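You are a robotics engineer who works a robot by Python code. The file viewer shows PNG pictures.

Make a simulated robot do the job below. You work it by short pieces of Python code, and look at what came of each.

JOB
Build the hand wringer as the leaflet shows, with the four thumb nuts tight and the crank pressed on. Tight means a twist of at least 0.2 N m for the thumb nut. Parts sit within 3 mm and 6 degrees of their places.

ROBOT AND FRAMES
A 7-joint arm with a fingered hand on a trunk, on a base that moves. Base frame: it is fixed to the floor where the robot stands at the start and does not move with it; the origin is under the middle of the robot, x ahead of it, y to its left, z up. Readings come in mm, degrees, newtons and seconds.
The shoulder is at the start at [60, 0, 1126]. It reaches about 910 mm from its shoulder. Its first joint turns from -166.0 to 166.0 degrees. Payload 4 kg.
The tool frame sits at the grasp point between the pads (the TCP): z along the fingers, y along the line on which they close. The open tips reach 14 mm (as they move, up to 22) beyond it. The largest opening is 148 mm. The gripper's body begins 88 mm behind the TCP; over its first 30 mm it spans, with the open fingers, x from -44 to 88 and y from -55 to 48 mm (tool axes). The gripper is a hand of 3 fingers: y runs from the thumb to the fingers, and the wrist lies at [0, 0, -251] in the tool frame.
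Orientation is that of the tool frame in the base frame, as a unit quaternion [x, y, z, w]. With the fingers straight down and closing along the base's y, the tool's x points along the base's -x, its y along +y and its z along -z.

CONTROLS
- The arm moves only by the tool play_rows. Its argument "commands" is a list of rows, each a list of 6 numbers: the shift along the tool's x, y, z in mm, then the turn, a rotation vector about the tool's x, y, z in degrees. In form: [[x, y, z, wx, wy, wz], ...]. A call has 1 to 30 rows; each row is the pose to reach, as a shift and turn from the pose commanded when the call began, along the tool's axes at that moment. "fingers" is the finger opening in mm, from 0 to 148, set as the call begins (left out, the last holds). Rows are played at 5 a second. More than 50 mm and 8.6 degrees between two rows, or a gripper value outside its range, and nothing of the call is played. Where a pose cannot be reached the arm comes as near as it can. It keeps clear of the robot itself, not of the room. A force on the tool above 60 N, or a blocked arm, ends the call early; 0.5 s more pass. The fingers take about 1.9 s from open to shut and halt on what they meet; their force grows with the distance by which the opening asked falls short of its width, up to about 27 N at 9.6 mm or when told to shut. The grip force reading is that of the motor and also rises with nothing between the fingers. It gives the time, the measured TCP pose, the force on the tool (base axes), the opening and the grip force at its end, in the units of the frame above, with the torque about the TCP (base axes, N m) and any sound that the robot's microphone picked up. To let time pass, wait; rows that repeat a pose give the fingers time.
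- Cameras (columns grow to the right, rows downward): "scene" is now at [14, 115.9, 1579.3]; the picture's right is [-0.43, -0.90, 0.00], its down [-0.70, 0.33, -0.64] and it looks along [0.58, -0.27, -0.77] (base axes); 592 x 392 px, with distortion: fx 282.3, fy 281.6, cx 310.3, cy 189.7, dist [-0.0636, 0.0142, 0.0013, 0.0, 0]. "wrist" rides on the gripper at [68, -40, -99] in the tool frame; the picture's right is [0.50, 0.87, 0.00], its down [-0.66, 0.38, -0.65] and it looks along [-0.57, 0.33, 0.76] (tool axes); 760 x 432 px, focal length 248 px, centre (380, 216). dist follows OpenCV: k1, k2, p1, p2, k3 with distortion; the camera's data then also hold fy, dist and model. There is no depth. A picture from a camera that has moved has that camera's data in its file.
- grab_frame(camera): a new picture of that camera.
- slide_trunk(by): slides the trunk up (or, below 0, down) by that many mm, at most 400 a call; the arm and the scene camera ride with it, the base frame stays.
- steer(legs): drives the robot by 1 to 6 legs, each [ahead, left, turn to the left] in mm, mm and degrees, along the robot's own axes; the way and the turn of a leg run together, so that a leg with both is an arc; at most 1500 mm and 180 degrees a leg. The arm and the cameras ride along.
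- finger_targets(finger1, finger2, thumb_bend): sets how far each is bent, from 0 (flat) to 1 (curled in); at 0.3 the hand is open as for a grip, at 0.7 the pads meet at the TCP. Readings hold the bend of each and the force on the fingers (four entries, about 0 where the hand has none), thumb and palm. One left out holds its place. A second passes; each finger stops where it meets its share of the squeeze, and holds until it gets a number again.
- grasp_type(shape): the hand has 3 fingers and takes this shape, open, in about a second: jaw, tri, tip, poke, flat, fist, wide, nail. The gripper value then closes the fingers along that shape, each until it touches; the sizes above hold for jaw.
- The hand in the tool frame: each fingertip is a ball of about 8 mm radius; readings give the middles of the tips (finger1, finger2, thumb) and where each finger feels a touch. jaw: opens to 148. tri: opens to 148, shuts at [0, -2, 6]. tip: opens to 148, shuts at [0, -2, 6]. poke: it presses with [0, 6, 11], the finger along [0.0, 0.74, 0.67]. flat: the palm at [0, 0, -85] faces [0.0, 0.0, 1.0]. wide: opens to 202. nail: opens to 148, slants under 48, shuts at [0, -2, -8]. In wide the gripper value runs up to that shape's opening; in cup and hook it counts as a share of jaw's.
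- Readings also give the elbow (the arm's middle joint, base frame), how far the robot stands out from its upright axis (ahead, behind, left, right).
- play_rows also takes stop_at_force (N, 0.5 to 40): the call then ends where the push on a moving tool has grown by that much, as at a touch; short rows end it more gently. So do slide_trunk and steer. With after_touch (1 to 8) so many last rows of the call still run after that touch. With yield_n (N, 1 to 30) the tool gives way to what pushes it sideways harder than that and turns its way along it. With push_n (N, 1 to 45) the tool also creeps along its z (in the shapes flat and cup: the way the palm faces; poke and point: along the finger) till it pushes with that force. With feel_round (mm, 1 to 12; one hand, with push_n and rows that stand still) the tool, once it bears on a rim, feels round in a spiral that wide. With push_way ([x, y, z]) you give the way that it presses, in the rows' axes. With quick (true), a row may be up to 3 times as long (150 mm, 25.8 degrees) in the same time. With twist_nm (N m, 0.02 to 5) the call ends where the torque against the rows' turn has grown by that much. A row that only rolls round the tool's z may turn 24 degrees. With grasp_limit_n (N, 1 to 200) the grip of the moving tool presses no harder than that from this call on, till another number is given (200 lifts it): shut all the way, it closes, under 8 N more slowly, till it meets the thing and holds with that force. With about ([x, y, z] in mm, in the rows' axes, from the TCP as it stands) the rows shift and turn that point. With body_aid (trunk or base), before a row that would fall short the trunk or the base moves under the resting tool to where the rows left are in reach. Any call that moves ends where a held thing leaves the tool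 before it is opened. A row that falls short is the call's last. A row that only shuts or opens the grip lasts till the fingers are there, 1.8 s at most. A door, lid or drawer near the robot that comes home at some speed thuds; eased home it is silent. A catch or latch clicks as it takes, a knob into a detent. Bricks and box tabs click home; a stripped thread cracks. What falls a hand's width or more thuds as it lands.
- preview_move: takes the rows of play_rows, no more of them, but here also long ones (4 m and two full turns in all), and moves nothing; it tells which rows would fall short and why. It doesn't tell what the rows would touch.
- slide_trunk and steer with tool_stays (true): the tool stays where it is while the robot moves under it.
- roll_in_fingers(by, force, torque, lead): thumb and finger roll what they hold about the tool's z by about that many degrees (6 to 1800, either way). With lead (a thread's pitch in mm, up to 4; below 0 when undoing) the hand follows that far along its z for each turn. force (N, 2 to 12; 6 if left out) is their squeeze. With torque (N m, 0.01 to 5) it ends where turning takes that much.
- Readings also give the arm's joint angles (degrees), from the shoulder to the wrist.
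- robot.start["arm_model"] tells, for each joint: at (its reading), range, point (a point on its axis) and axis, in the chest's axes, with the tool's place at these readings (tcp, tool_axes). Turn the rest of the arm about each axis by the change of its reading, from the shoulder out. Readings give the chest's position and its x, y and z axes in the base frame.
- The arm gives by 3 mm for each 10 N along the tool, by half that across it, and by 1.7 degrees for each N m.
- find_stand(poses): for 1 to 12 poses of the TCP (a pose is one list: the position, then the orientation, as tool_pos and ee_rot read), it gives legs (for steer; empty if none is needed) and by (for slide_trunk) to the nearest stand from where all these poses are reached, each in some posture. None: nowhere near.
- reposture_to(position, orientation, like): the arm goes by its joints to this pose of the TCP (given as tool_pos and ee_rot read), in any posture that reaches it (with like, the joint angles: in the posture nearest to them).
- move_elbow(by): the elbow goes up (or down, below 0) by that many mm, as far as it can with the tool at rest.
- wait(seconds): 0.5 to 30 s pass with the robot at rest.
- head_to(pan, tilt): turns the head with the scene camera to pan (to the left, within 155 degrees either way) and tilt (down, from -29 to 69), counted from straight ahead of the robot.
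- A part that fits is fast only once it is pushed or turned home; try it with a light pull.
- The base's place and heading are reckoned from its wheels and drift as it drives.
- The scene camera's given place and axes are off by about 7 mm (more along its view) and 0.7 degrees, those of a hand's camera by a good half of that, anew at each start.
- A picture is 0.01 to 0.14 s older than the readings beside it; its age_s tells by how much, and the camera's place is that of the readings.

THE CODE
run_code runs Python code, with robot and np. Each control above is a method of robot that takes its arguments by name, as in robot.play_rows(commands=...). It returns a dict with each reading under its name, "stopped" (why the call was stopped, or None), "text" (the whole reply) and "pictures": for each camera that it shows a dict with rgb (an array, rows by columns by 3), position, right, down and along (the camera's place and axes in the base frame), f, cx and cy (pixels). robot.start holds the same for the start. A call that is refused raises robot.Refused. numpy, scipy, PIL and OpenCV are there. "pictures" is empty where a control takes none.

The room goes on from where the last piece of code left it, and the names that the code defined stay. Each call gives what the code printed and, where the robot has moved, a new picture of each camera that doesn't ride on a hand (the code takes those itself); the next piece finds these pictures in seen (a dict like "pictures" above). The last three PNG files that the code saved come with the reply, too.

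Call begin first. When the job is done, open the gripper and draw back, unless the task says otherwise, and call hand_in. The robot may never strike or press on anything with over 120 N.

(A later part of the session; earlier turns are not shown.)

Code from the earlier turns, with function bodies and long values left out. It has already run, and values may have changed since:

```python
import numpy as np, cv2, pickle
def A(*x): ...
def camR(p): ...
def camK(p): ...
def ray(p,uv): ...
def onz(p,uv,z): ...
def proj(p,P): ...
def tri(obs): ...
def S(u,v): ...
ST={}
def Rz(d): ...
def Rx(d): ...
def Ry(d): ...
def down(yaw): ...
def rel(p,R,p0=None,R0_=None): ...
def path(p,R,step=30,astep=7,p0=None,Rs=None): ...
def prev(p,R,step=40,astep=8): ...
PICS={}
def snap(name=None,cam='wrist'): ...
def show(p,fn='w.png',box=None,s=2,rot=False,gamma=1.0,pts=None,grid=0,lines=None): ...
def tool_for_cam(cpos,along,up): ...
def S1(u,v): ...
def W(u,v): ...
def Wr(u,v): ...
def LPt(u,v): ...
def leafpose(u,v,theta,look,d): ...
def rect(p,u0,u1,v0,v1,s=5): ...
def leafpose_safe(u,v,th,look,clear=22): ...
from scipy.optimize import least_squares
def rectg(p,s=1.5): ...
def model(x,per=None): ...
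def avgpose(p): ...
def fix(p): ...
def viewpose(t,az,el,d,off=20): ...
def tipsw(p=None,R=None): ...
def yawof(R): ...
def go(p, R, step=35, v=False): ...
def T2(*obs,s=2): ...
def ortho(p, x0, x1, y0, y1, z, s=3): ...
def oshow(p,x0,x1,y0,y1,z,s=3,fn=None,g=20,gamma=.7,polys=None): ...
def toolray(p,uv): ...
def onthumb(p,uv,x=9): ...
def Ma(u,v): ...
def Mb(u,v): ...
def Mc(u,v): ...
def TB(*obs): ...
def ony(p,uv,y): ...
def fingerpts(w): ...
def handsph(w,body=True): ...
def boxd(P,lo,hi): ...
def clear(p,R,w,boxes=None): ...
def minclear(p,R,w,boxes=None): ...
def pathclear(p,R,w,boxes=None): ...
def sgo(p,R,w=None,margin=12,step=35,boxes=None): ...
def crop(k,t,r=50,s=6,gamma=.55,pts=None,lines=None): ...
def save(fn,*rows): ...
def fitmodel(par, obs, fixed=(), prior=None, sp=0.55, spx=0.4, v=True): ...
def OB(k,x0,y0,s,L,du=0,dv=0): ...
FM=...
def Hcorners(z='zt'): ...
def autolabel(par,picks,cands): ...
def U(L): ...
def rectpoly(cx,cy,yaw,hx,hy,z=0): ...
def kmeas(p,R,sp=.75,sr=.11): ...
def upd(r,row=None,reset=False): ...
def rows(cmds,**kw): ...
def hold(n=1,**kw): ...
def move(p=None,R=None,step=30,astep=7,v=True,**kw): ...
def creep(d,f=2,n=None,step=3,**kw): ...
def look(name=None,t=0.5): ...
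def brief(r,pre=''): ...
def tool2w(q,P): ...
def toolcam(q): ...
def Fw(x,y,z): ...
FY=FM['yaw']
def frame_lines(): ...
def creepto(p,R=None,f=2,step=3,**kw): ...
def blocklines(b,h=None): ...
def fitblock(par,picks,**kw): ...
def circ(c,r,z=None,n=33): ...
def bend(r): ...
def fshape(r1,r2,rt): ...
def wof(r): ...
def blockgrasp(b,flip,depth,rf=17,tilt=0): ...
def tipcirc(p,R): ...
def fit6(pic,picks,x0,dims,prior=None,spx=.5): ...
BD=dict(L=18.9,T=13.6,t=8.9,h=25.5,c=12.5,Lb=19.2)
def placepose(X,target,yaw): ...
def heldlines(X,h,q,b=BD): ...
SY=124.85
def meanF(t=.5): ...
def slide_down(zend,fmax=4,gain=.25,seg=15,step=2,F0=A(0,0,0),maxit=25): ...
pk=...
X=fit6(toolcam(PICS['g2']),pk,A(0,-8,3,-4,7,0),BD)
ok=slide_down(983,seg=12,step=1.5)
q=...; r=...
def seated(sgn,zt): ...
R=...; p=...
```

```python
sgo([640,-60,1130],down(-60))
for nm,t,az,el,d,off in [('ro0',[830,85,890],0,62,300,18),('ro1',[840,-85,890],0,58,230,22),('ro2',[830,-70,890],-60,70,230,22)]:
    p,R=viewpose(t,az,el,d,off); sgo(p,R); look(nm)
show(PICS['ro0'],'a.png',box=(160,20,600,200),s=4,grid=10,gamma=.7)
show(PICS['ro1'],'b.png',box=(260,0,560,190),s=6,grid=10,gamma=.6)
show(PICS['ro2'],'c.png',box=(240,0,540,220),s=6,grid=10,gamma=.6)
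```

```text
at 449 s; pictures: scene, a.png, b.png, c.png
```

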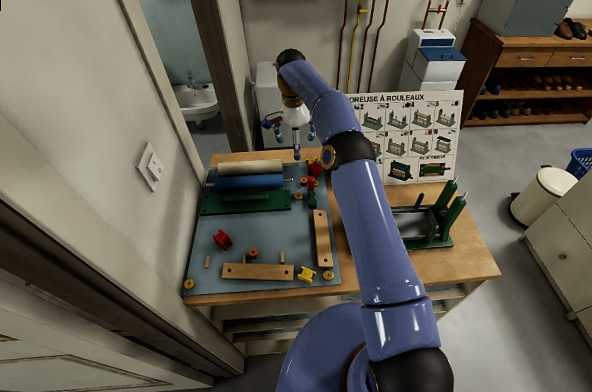

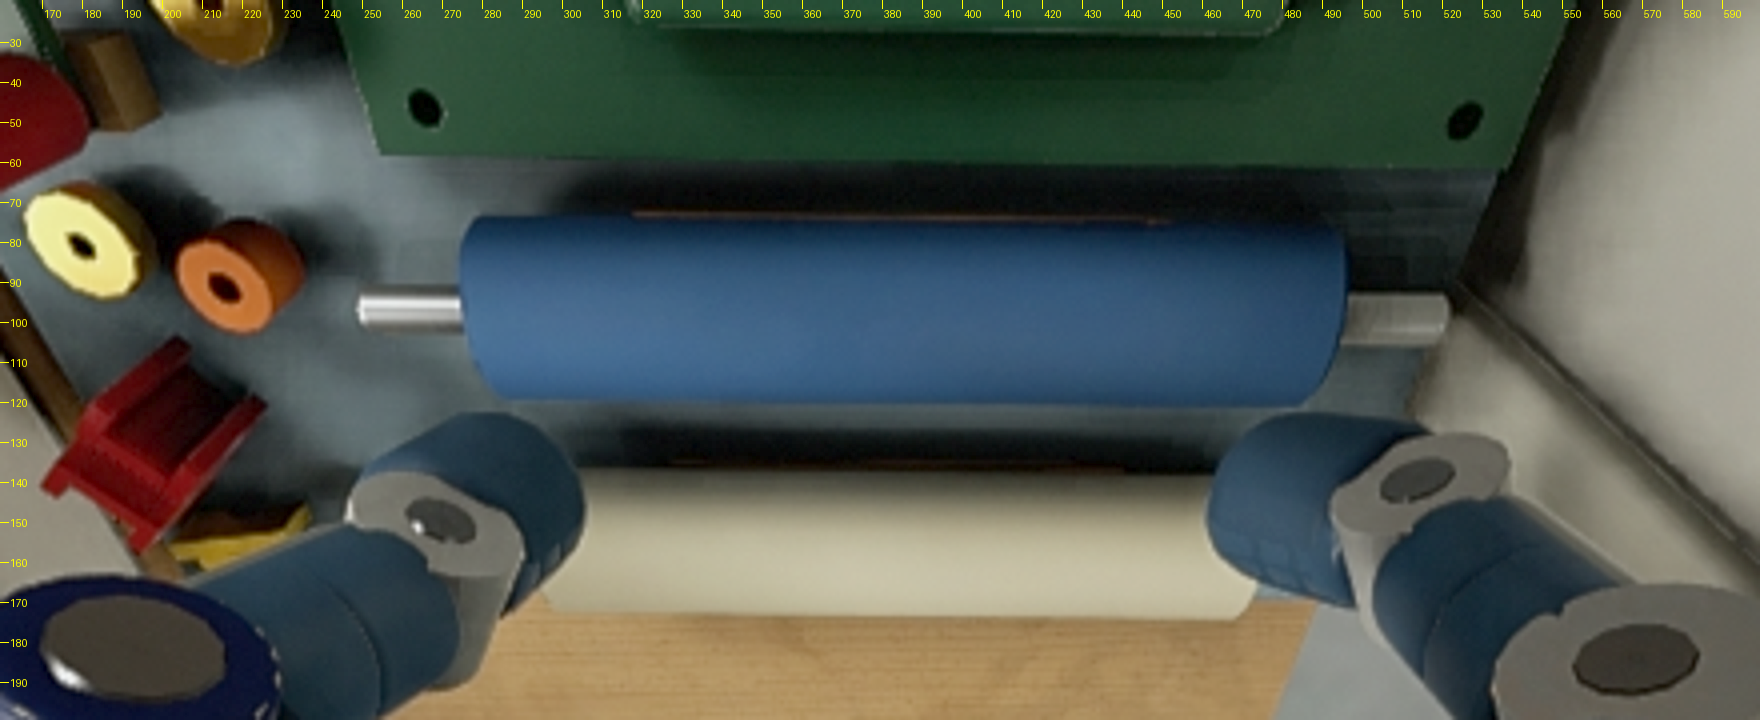

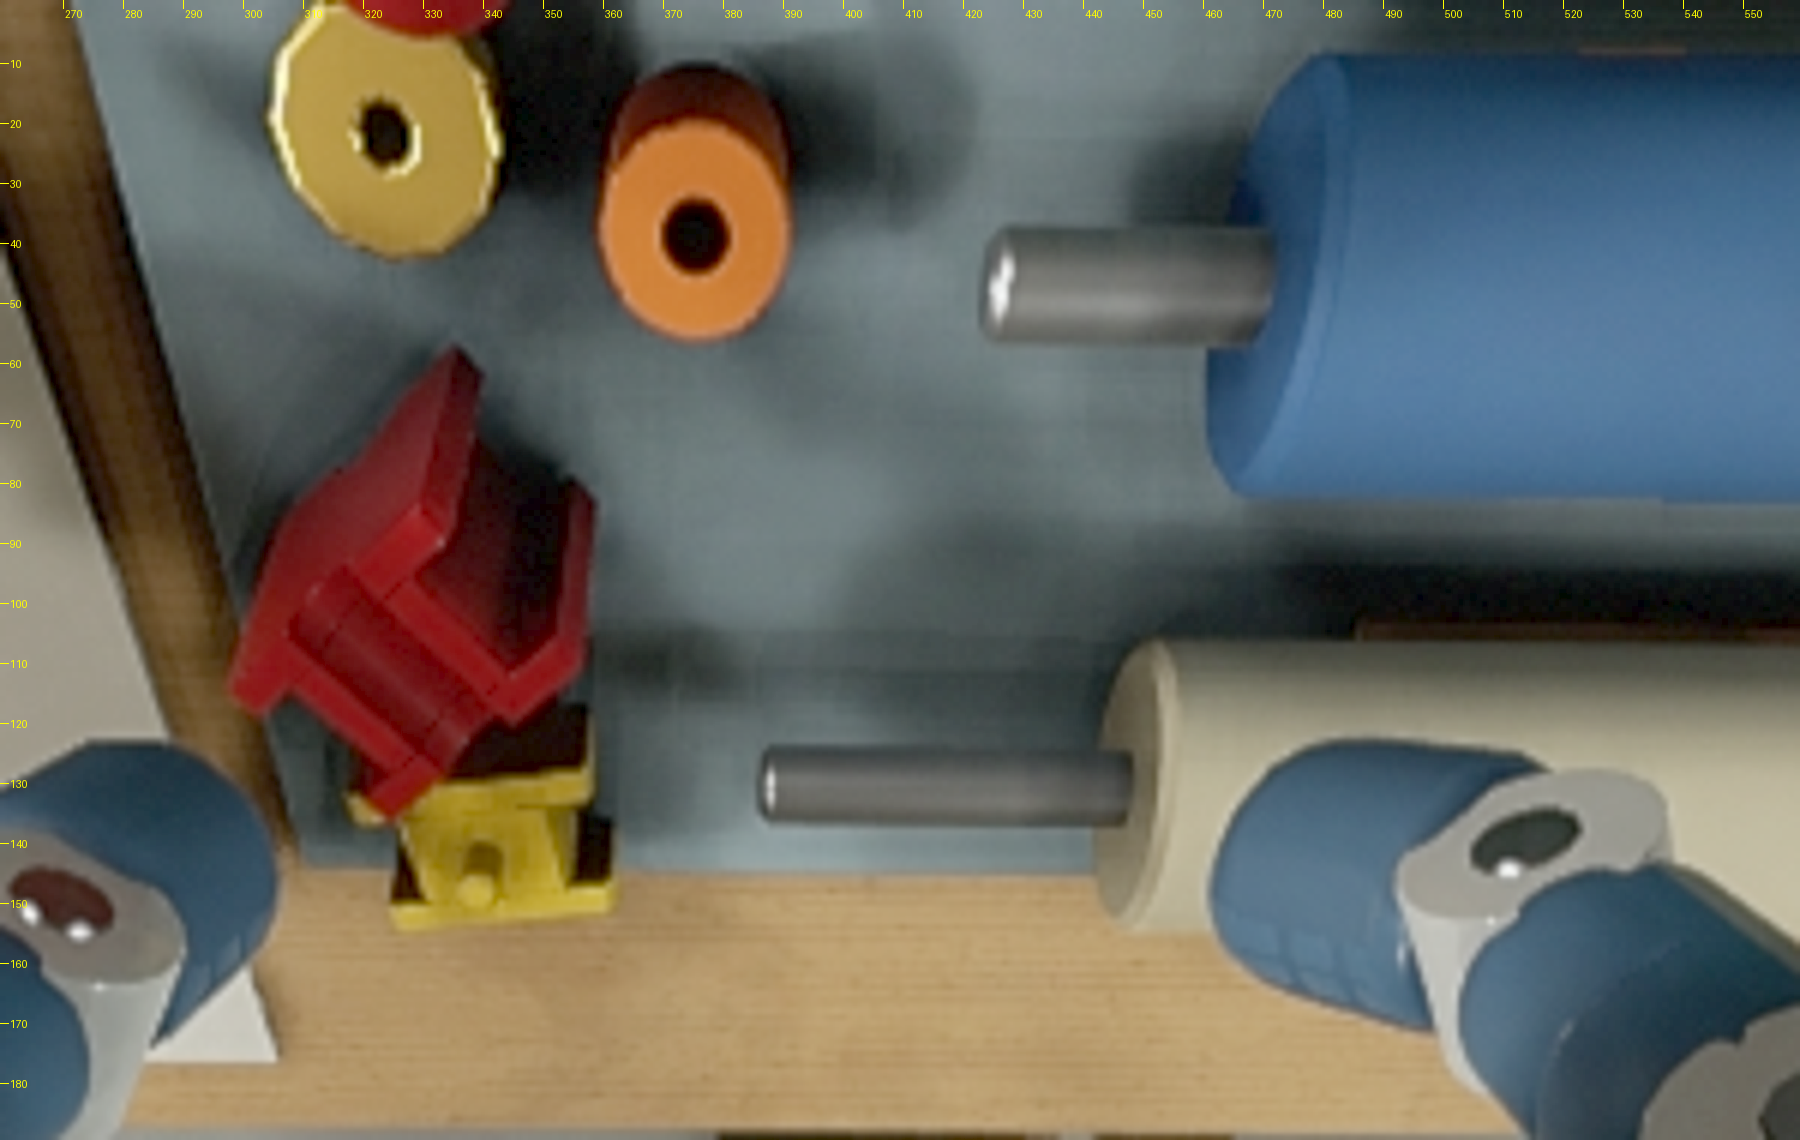

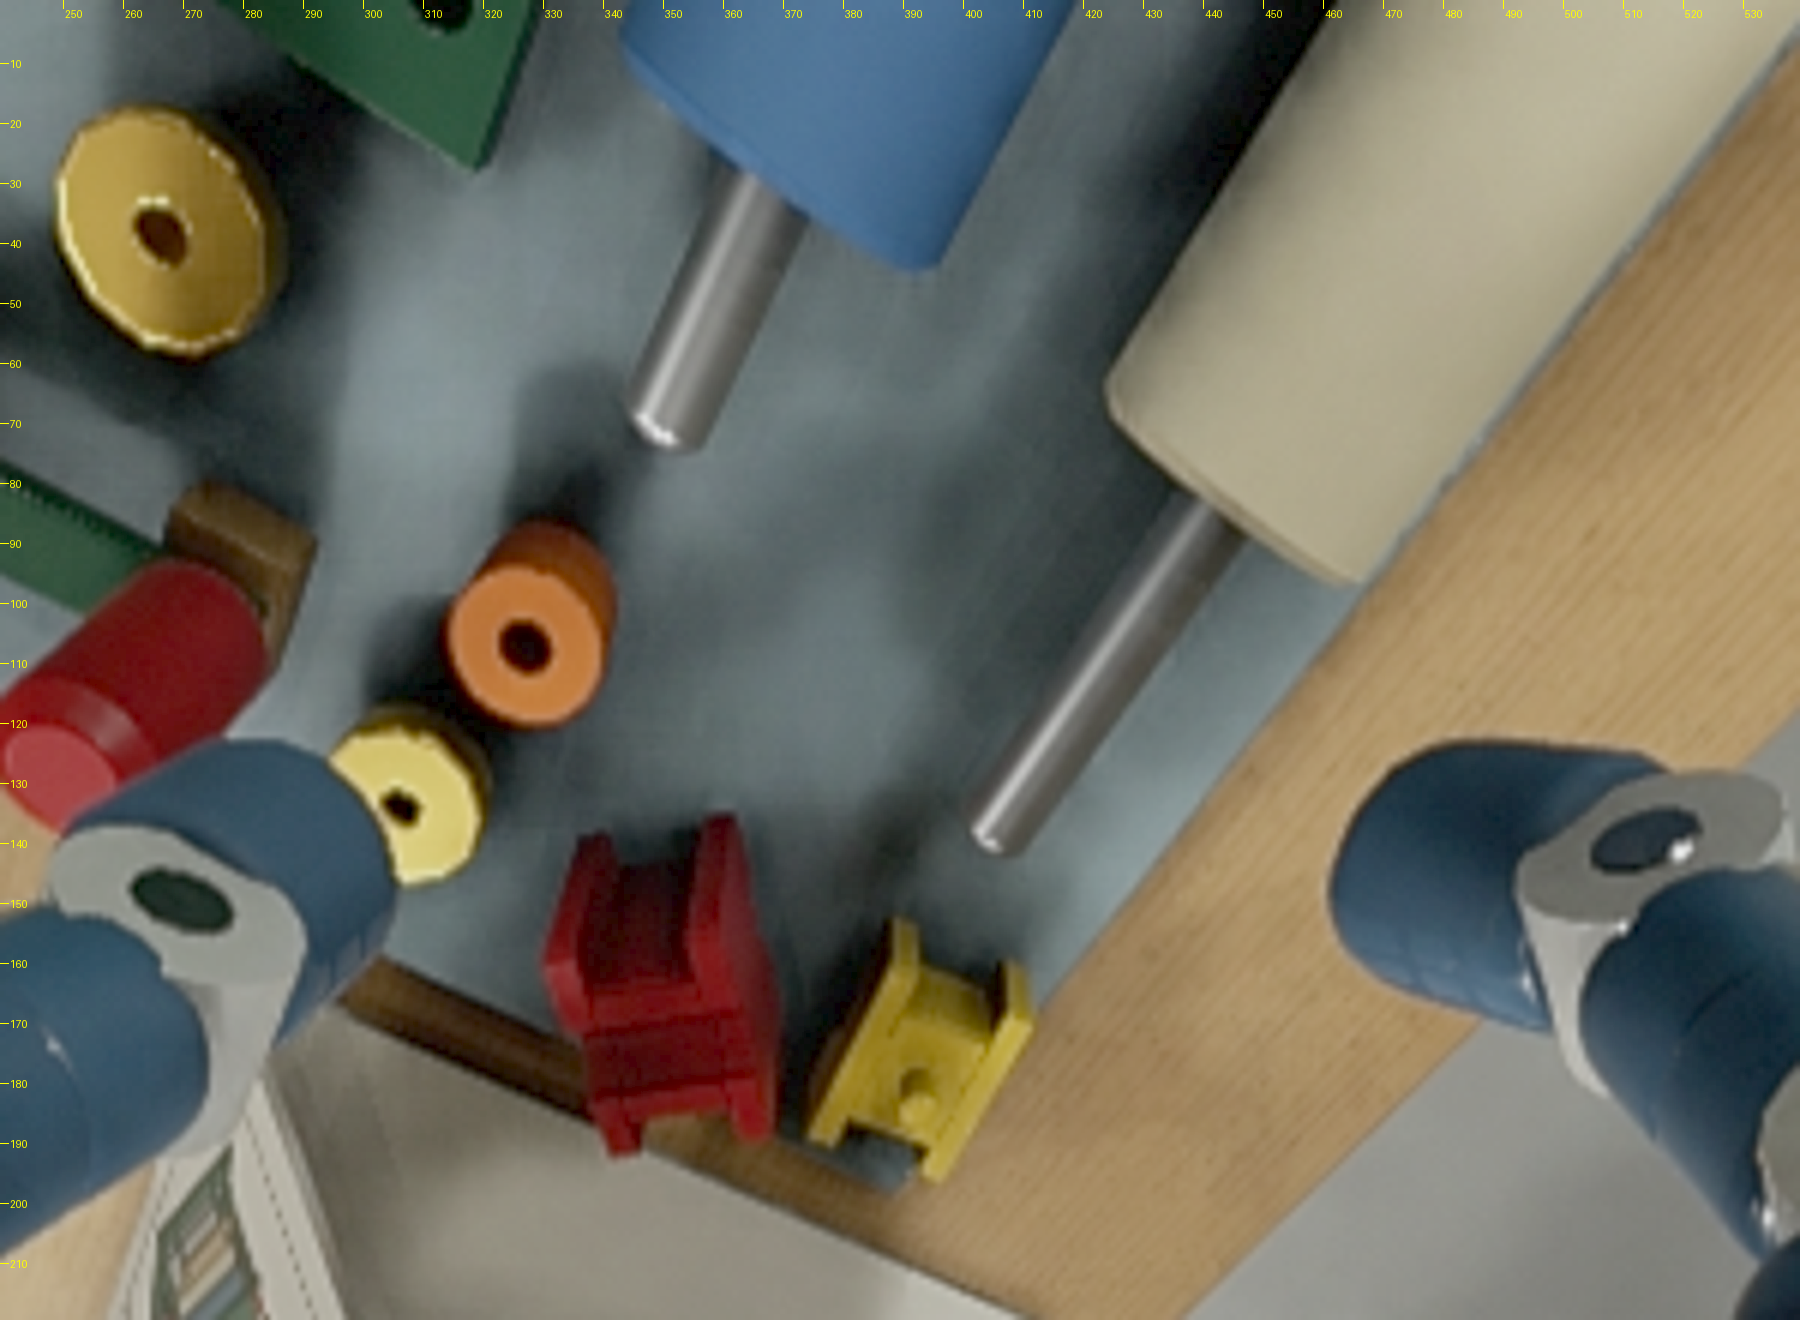

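```python
def fitcyl(groups,x0,pics=None,v=True,pri=None):
    # axis through (x,y0,z) with direction (sx,1,sz); groups: list of picks, one radius each
    y0=x0['y0']; pics=pics or PICS
    def res(x):
        c=A(x[0],y0,x[1]); d=A(x[2]/100,1,x[3]/100); d/=np.linalg.norm(d); r=[]
        for g,R_ in zip(groups,x[4:]):
            for k,_,uv in g:
                o,vv=ray(pics[k],uv); n=np.cross(vv,d); n/=np.linalg.norm(n); r.append((abs((o-c)@n)-R_)/.4)
        return np.r_[r,(x-X0)/(pri if pri is not None else np.r_[20,20,3,.5,[3]*len(groups)])]
    X0=np.r_[x0['x'],x0['z'],0,0,x0['R']]
    s=least_squares(res,X0,loss='soft_l1',f_scale=2)
    if v: print(np.round(s.x,2).tolist(),'sd',np.round(np.sqrt(np.diag(np.linalg.inv(s.jac.T@s.jac))),2).tolist(),np.round(s.fun[:-len(X0)]*.4,1))
    return s.x
cb=OB('ro0',160,20,4,U([(600,467),(1200,476),(600,612),(1200,620)]))+OB('ro1',260,0,6,U([(1200,640),(1780,645),(1170,932)]))+OB('ro2',240,0,6,U([(1320,10),(1115,360),(1790,55),(1380,565)]))+OB('m3',0,0,2,U([(700,600),(930,598)]))
cs=OB('ro1',260,0,6,U([(790,746),(1110,751),(790,826),(1110,828)]))+OB('ro2',240,0,6,U([(1178,505),(980,805),(1243,545),(1030,838)]))
CRM=fitcyl([cb,cs],dict(y0=90,x=868,z=892,R=[22,6]))
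bb=OB('ro0',160,20,4,U([(500,215),(1300,225),(520,400),(1290,407)]))+OB('ro1',260,0,6,U([(1360,54),(1780,54),(1270,498),(1780,503)]))+OB('ro2',240,0,6,U([(632,5),(1065,10),(950,250)]))+OB('m3',0,0,2,U([(700,497),(950,497),(700,552),(950,552)]))
bs=OB('ro1',260,0,6,U([(1020,226),(1240,226),(1010,344),(1220,346)]))+OB('ro2',240,0,6,U([(718,165),(634,385),(808,222),(712,432)]))+OB('ro0',160,20,4,U([(1360,293),(1420,294),(1360,346),(1420,347)]))
BLU=fitcyl([bb,bs],dict(y0=90,x=795,z=892,R=[22,6]))
def axpt(C,y,y0=90): return A(C[0]+C[2]/100*(y-y0),y,C[1]+C[3]/100*(y-y0))
def ycirc(c,r): return [c+A(r*np.cos(a),0,r*np.sin(a)) for a in np.linspace(0,2*np.pi,33)]
def yat(C,k,uv):
    o,v=ray(PICS[k],uv); c=axpt(C,90); d=axpt(C,91)-c; t=np.linalg.lstsq(np.c_[v,-d],c-o,rcond=None)[0]; return 90+t[1]
print('cream tip',yat(CRM,'ro1',(260+765/6-.5,786/6-.5)),'face',yat(CRM,'ro1',(260+1125/6-.5,788/6-.5)))
print('blue tip',yat(BLU,'ro1',(260+995/6-.5,285/6-.5)),'face',yat(BLU,'ro1',(260+1255/6-.5,285/6-.5)),'left tip',yat(BLU,'ro0',(160+1438/4-.5,20+320/4-.5)))
L=[ycirc(axpt(CRM,y),CRM[4]) for y in (-14,204)]+[ycirc(axpt(CRM,y),CRM[5]) for y in (-75,232)]+[ycirc(axpt(BLU,y),BLU[4]) for y in (-16,202)]+[ycirc(axpt(BLU,y),BLU[5]) for y in (-48,234)]
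show(PICS['m2'],'a.png',box=(340,100,660,230),s=5.5,grid=10,gamma=.7,lines=[proj(PICS['m2'],l) for l in L])
show(PICS['m3'],'b.png',box=(300,230,520,320),s=8,grid=10,gamma=.7,lines=[proj(PICS['m3'],l) for l in L])
show(PICS['ro0'],'c.png',box=(160,20,600,200),s=4,grid=10,gamma=.7,lines=[proj(PICS['ro0'],l) for l in L])
```

```text
[864.65, 884.95, 1.25, -0.59, 22.8, 5.61] sd [0.47, 0.64, 0.32, 0.4, 0.16, 0.18] [ 0.1 -0.4 -0.7 -0.1 -0.4 -0.1 -0.7  1.4  0.3  1.1 -0.1  1.2 -0.4  0.6  0.4  0.4  0.2 -0.6 -1.3  0.1 -0.3]
[791.26, 889.69, 0.5, 0.46, 21.83, 6.12] sd [0.19, 0.43, 0.15, 0.33, 0.13, 0.13] [ 0.4 -0.1  0.  -0.1  0.4  0.8 -0.1 -0.1 -0.7 -0.   1.  -1.6 -0.5  0.7 -0.3  0.3  0.5 -0.7 -0.8 -0.1 -1.1  0.1  0.3  0.3  0.2  0.2  0.3]
cream tip -79.96887545179587 face -21.73047403885778
blue tip -54.08185212237572 face -22.801056757064217 left tip 228.9175862578803
at 449 s; pictures: a.png, b.png, c.png
```

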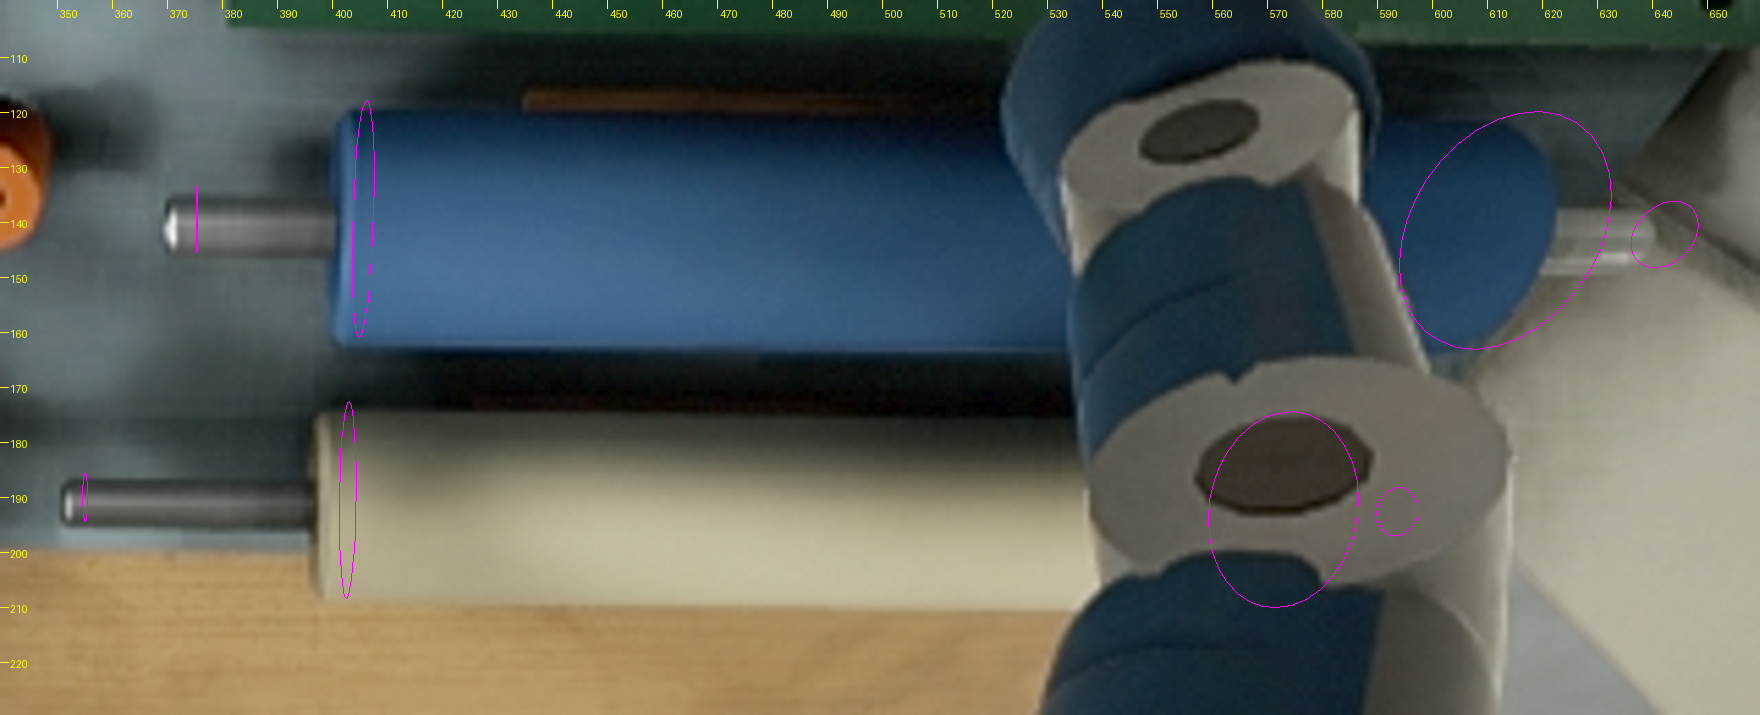

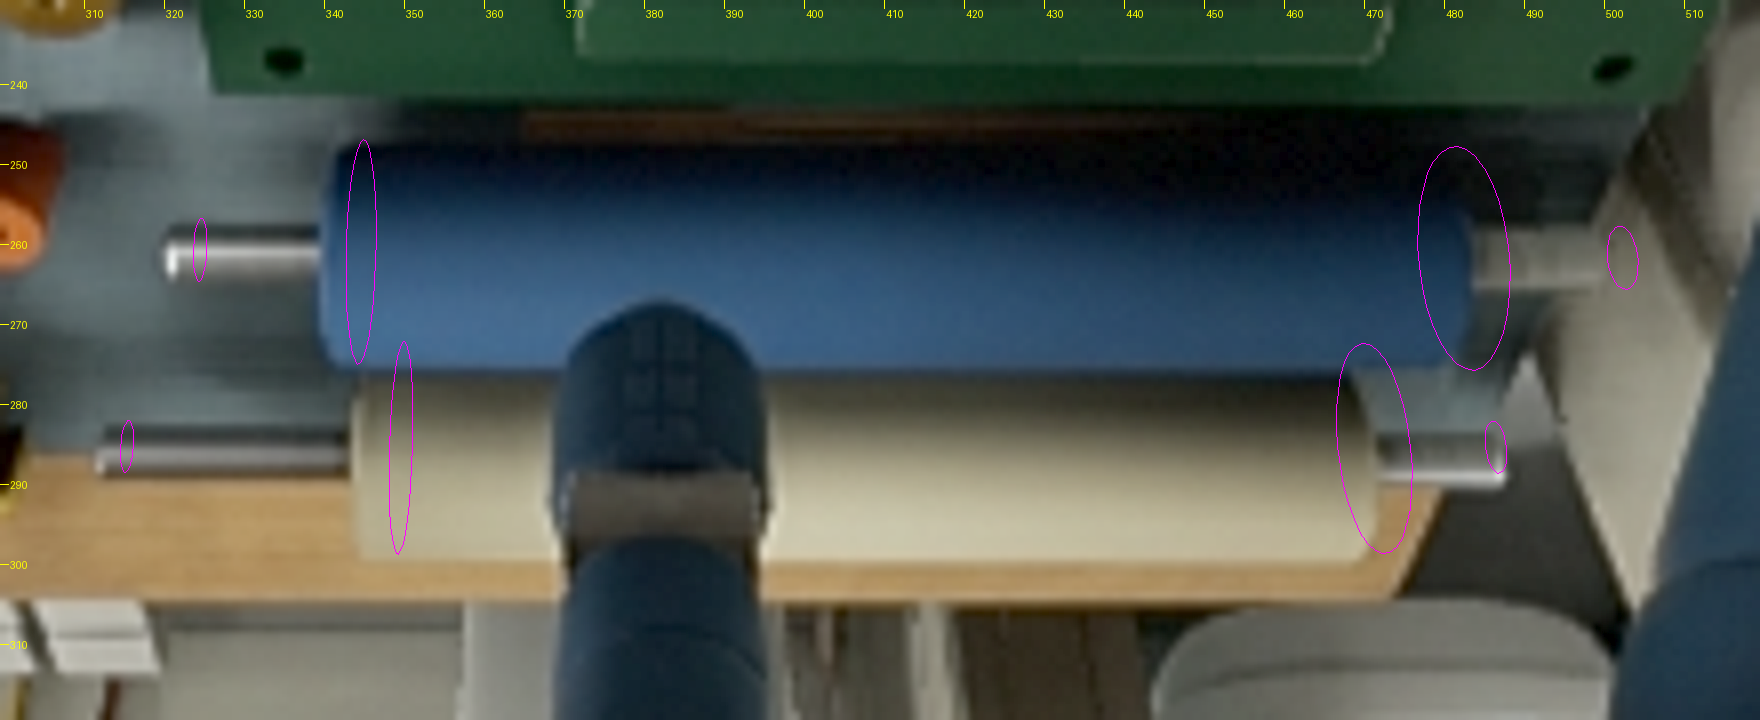

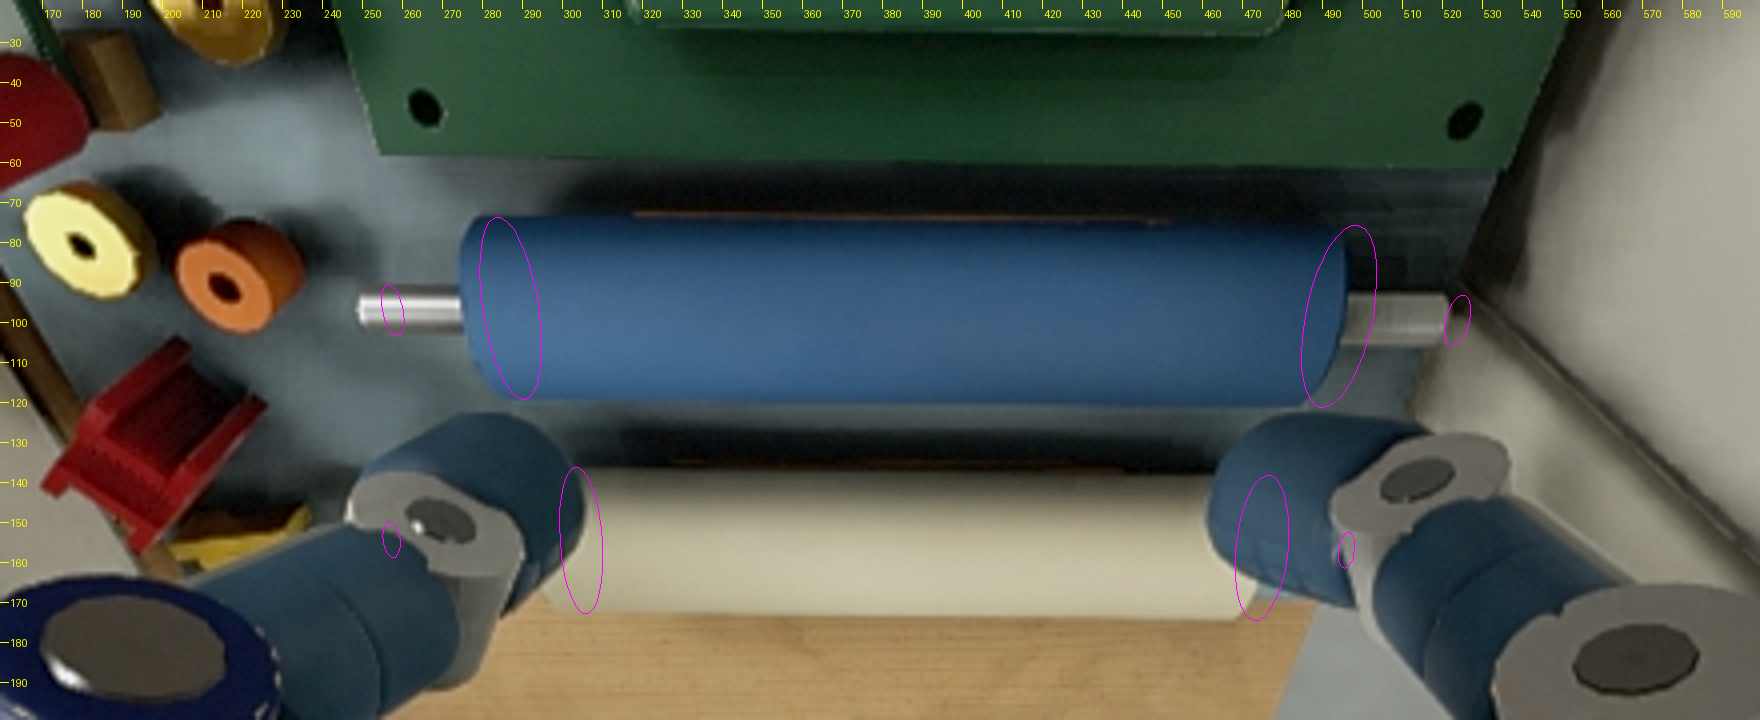

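```python
sgo([640,-100,1120],down(-30)); move([560,-300,1150],down(-30),fingers=100,v=False)
p0,R0v=viewpose(Fw(0,0,950),0,72,300,20); sgo(p0,R0v); look('ref0')
move([480,-330,1170],down(-30),v=False)
r=upd(robot.steer(legs=[[0,125,0]]),reset=True); print(r['robot x, y, heading'],r['stopped'],r['stands out'])
sgo(p0+A(0,0,10),R0v); sgo(p0,R0v); q=look('ref1')
save('a.png',*[[np.array(show(PICS[k],None,box=(180,10,580,200),s=4.5,grid=10,gamma=.6,lines=[proj(PICS[k],L) for L in frame_lines()]))] for k in ('ref0','ref1')])
```

```text
[137.8, -68.6, -0.0] None [424.0, 327.0, 328.0, 282.0]
at 460 s; pictures: scene, a.png
```

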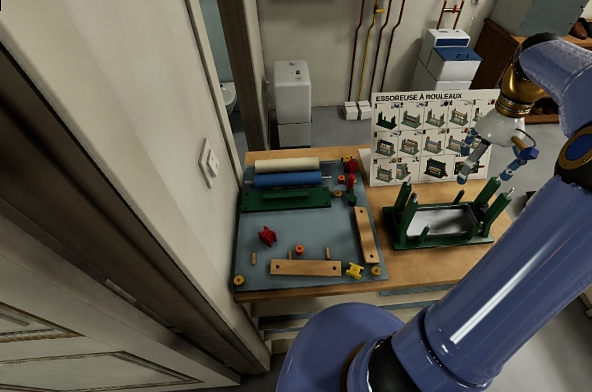

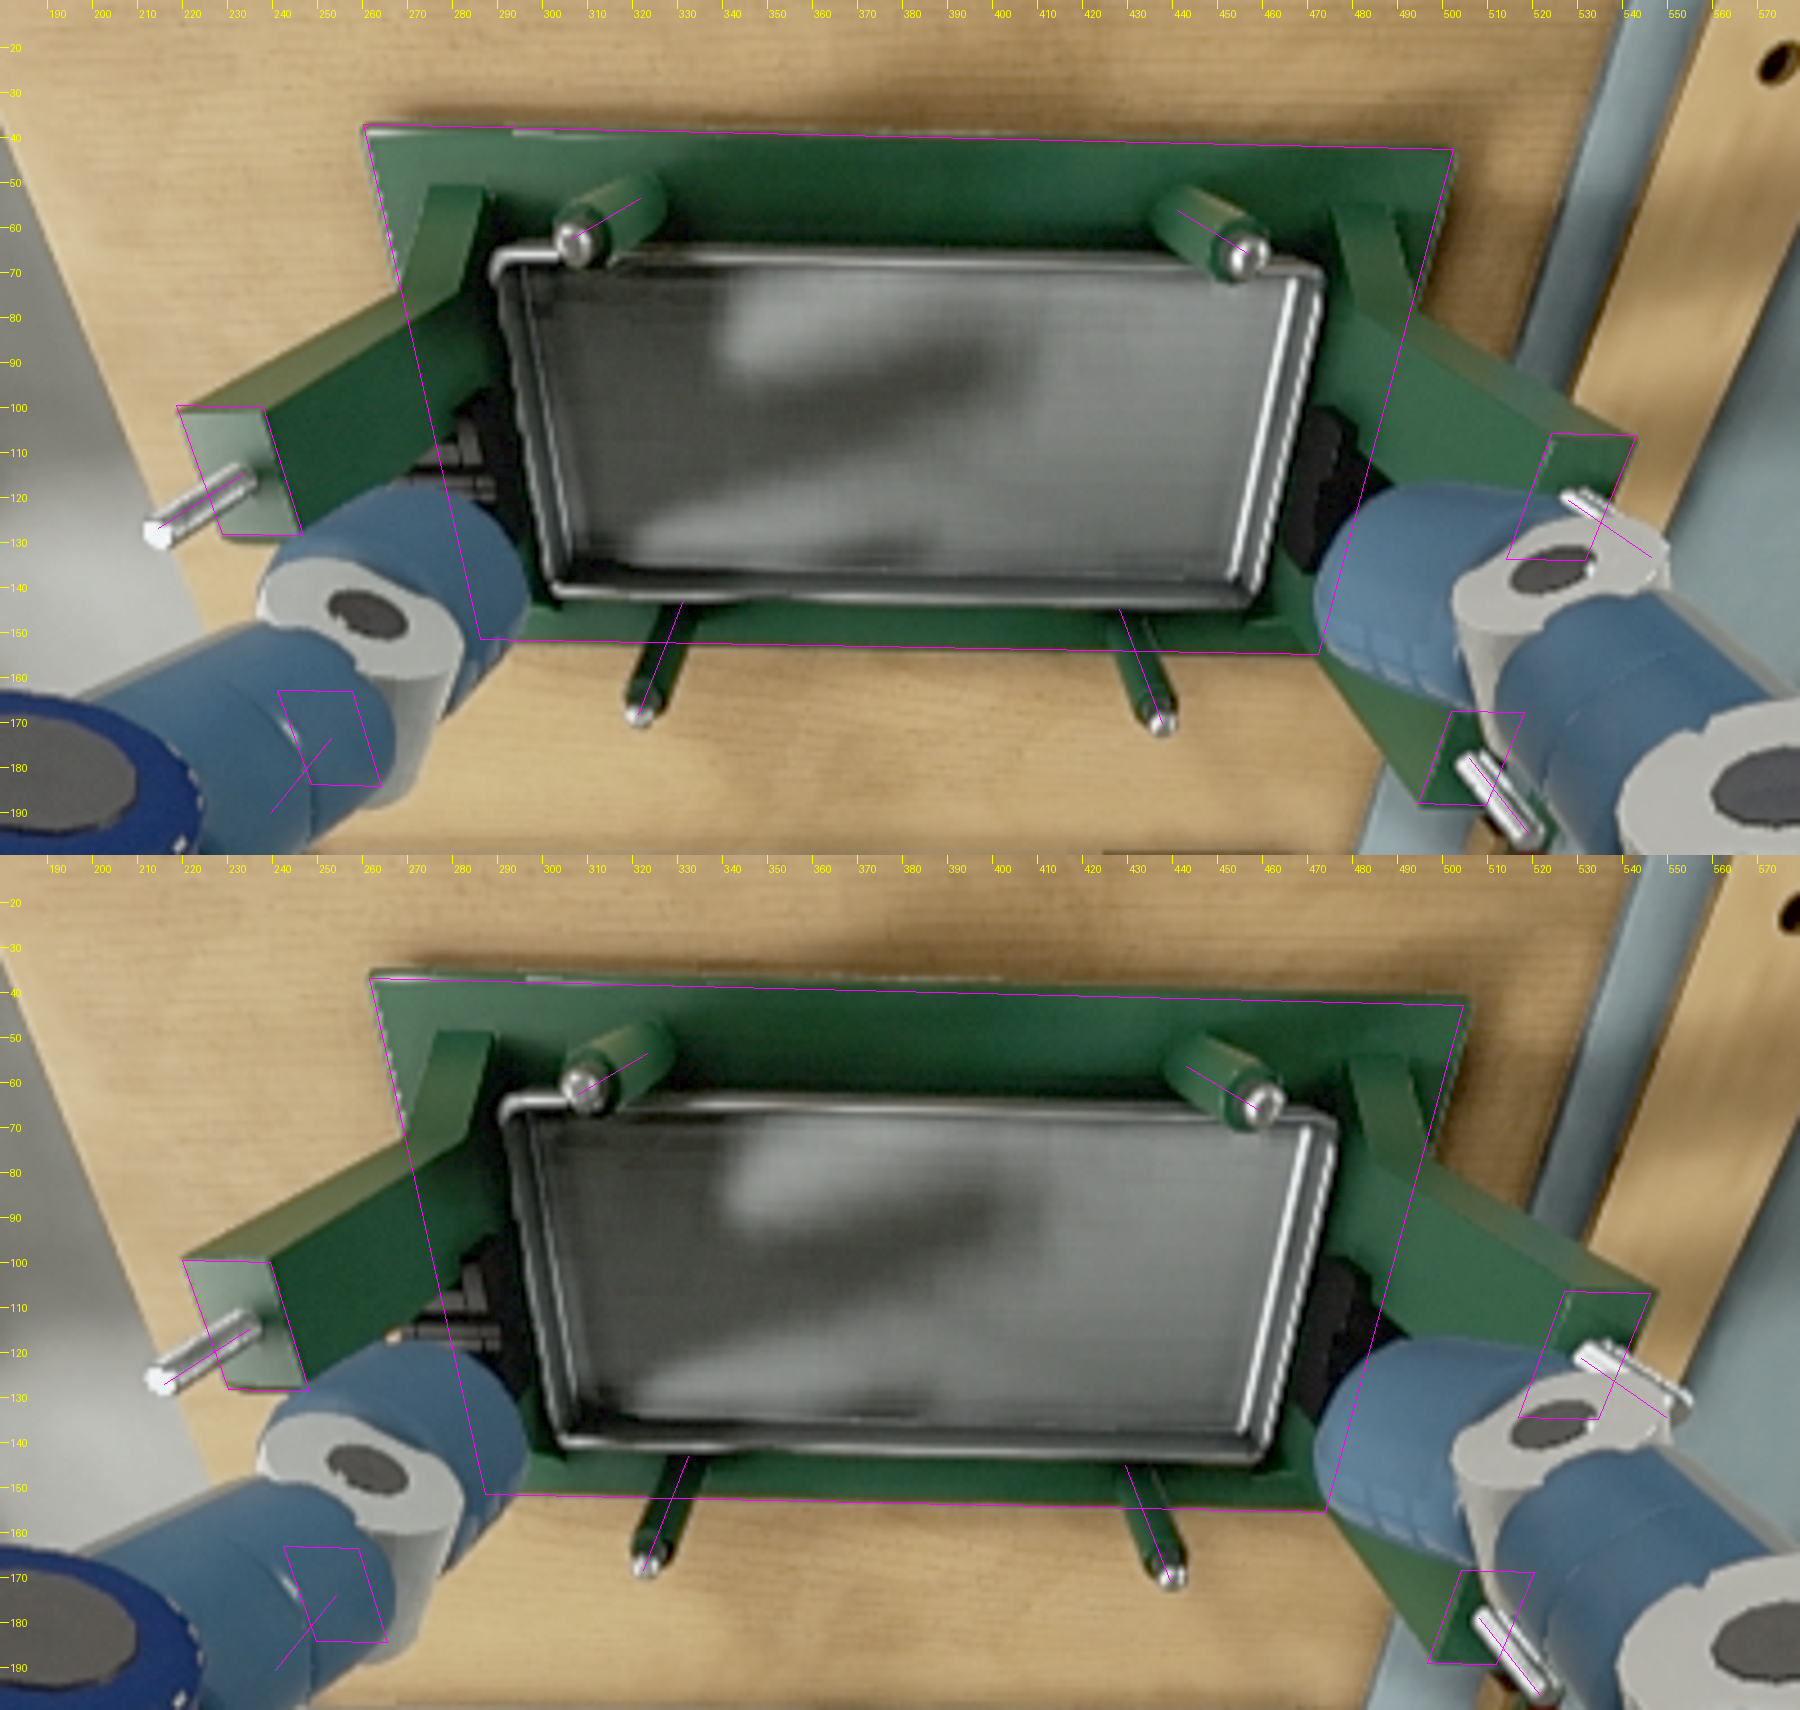

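```python
def refit(obs,FM):
    o2=[(k,e+'+dz',uv) for k,e,uv in obs]
    d=fitmodel(dict(FM,dz=0),o2,fixed=[k for k in FM if k not in('cx','cy','yaw')],sp=.05,v=False)
    print({k:round(float(d[k]),2) for k in ('cx','cy','yaw','dz')}); return d
d0=refit(OB('ref0',180,10,4.5,[('-bx,-by,zb',364,126),('-bx,by,zb',1456,150),('-px,-py,zp',573,241),('-px,py,zp',1250,255),('px,-py,zp',639,715),('px,py,zp',1163,723),('-sx,-sy,zst',157,534),('-xo,-yo,zt',177,411),('-xo,yo,zt',1638,437),('sx,sy,zst',1532,836)]),FM)
d1=refit(OB('ref1',180,10,4.5,[('-bx,-by,zb',370,971),('-bx,by,zb',1470,997),('-px,-py,zp',579,1086),('-px,py,zp',1265,1103),('px,-py,zp',645,1565),('px,py,zp',1172,1577),('-sx,-sy,zst',158,1381),('-xo,-yo,zt',181,1258),('-xo,yo,zt',1658,1292),('sx,sy,zst',1545,1691)],0,855),FM)
```

```text
{'cx': 588.4, 'cy': -349.67, 'yaw': -0.93, 'dz': 0.52}
{'cx': 586.82, 'cy': -349.43, 'yaw': -1.02, 'dz': 0.88}
at 460 s; pictures: none, as the robot has not moved
```

```python
FM.update(cx=587.1,cy=-349.5)
for k in ('zt','zs','zst','zb','zp'): FM[k]+=1.0
def prevseq(poses):
    rws=[]; p0,R_=ST['p'],ST['R']; P=[]
    for p,R in poses:
        P+=path(np.array(p,float),R,120,30,p0,R_); p0,R_=np.array(p,float),R
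    if len(P)>30: print('long',len(P)); P=P[:30]
    return robot.preview_move(commands=[rel(a,b) for a,b in P])['text'].split('\nfingertips')[0]
print(ST['r']['text'].count('joints allow'), ST['r']['joint angles'])
print(prevseq([(Fw(0,0,1100),down(30)),(Fw(0,0,1100),down(89)),(Fw(0,0,945),down(89))]))
for t in (5,7,9,11):
    print(t,prevseq([([700,0,1100],down(30)),([800,87,1000],Ry(-t)@down(90)),([861-9,87,893],Ry(-t)@down(90))]))
```

```text
0 [63.0, 24.9, 37.8, 83.1, -16.6, 79.7, -84.3]
every row is in reach
5 every row is in reach
7 every row is in reach
9 every row is in reach
11 every row is in reach
at 460 s; pictures: scene
```

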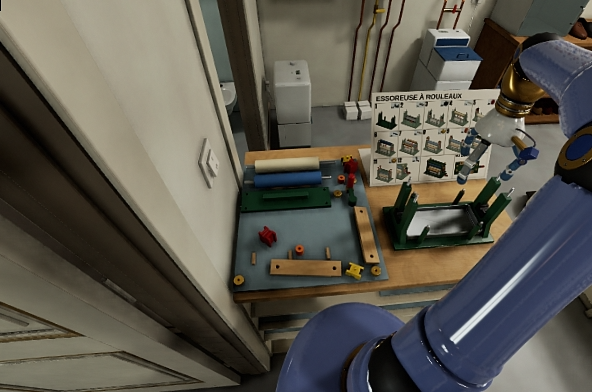

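```python
for y in (30,60,89):
    r=move(Fw(0,0,1130),down(y),v=False); print(y,r['joint angles'],r['elbow'],r['text'].split("joints allow")[-1][:60],'short' in r['text'])
```

```text
30 [70.6, 29.1, 51.0, 82.3, -22.6, 79.3, -138.6] [286.3, -232.4, 1410.7]  a turn about the tool's z of: [330.0, -60.0]
trunk travel l False
60 [74.8, 32.1, 59.1, 82.5, -27.5, 80.5, -165.3] [279.4, -246.5, 1400.5]  a turn about the tool's z of: [360.0, -30.0]
trunk travel l False
89 [81.7, 61.7, 100.9, 82.1, -62.6, 103.1, -172.6] [275.0, -352.0, 1287.7]  a turn about the tool's z of: [360.0, 0.0]
trunk travel lef False
at 465 s; pictures: scene
```

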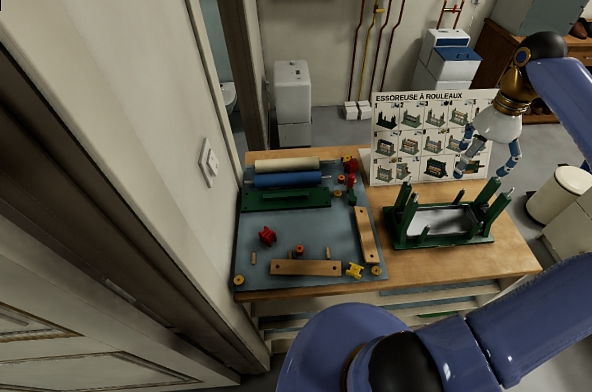

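```python
move(Fw(0,0,1130),down(0),v=False); move([680,-20,1120],down(-90),v=False)
print(ST['r']['joint angles'],ST['r']['elbow'])
CC=A(861,87.3,890)
def rollgrasp(C,t,up=1.5,yw=-90.4):
    R=Ry(-t)@down(yw); return C+A(0,0,up)-R@A(0,-10,6),R
for t in (5,7,9,11):
    pg,Rg=rollgrasp(CC,t); print(t,pg,prevseq([(pg+A(-20,0,80),Rg),(pg+A(0,0,40),Rg),(pg,Rg)])[:120])
```

```text
[35.2, 35.4, 63.7, 82.9, -31.5, 81.0, 28.9] [384.6, -161.1, 1389.8]
5 [870.4  87.2 898.3] would fall short: row 4, 5 (row 4: the arm is stretched; short by 17.0 mm and 0.0 degrees; no clear posture reaches the 
7 [870.2  87.2 898.7] every row is in reach
9 [869.9  87.2 899. ] every row is in reach
11 [869.7  87.2 899.3] every row is in reach
at 472 s; pictures: scene
```

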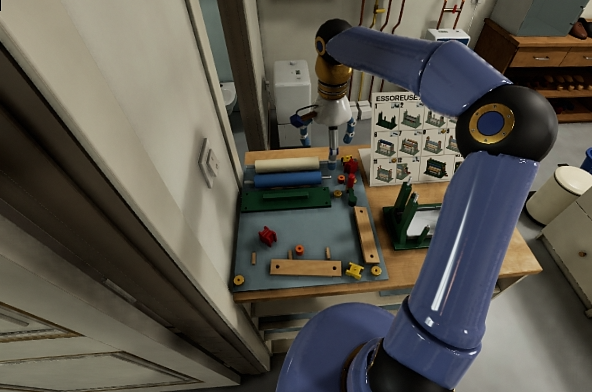

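```python
pg,Rg=rollgrasp(CC,9)
r=fshape(49,49,42.5); print(r['fingertips'])
sgo(pg+A(-20,0,90),Rg,80); sgo(pg+A(-1,0,36),Rg,80,step=10); q=look('g0'); brief(ST['r']); print(ST['r']['joint angles'])
def rollerlines(C,yaw=0,r=22,hl=109,ends=(-167,141)):
    d=Rz(yaw)@A(0,1,0)
    return [ycirc(C+d*s*hl,r) for s in (1,-1)]+[ycirc(C+d*e,6) for e in ends]+[ycirc(C,r)]
show(q,'a.png',box=(200,0,600,330),s=4.5,gamma=.6,grid=10,lines=[proj(q,L) for L in [l for l in rollerlines(CC,-.4)+rollerlines(A(789.7,87,890),-.3,ends=(-141,141)) if l[0][1]<100]+tipcirc(pg,Rg)])
```

```text
[[43.6, 24.7, 5.4], [-44.1, 24.7, 5.4], [0.4, -43.7, 5.6]]
 est [868.9  86.9 935. ] meas [868.7  87.2 935. ] yaw -90.4 z [0.157, -0.001, -0.988] F [-0.2  0.  -0.2] T [-0.04, 0.01, -0.01] w 66.4 gf 0.2 ff [0.0, 0.0] [0.0, 0.0]
[-2.2, 73.6, 46.4, 32.8, -48.4, 74.9, 26.6]
at 476 s; pictures: scene, a.png
```

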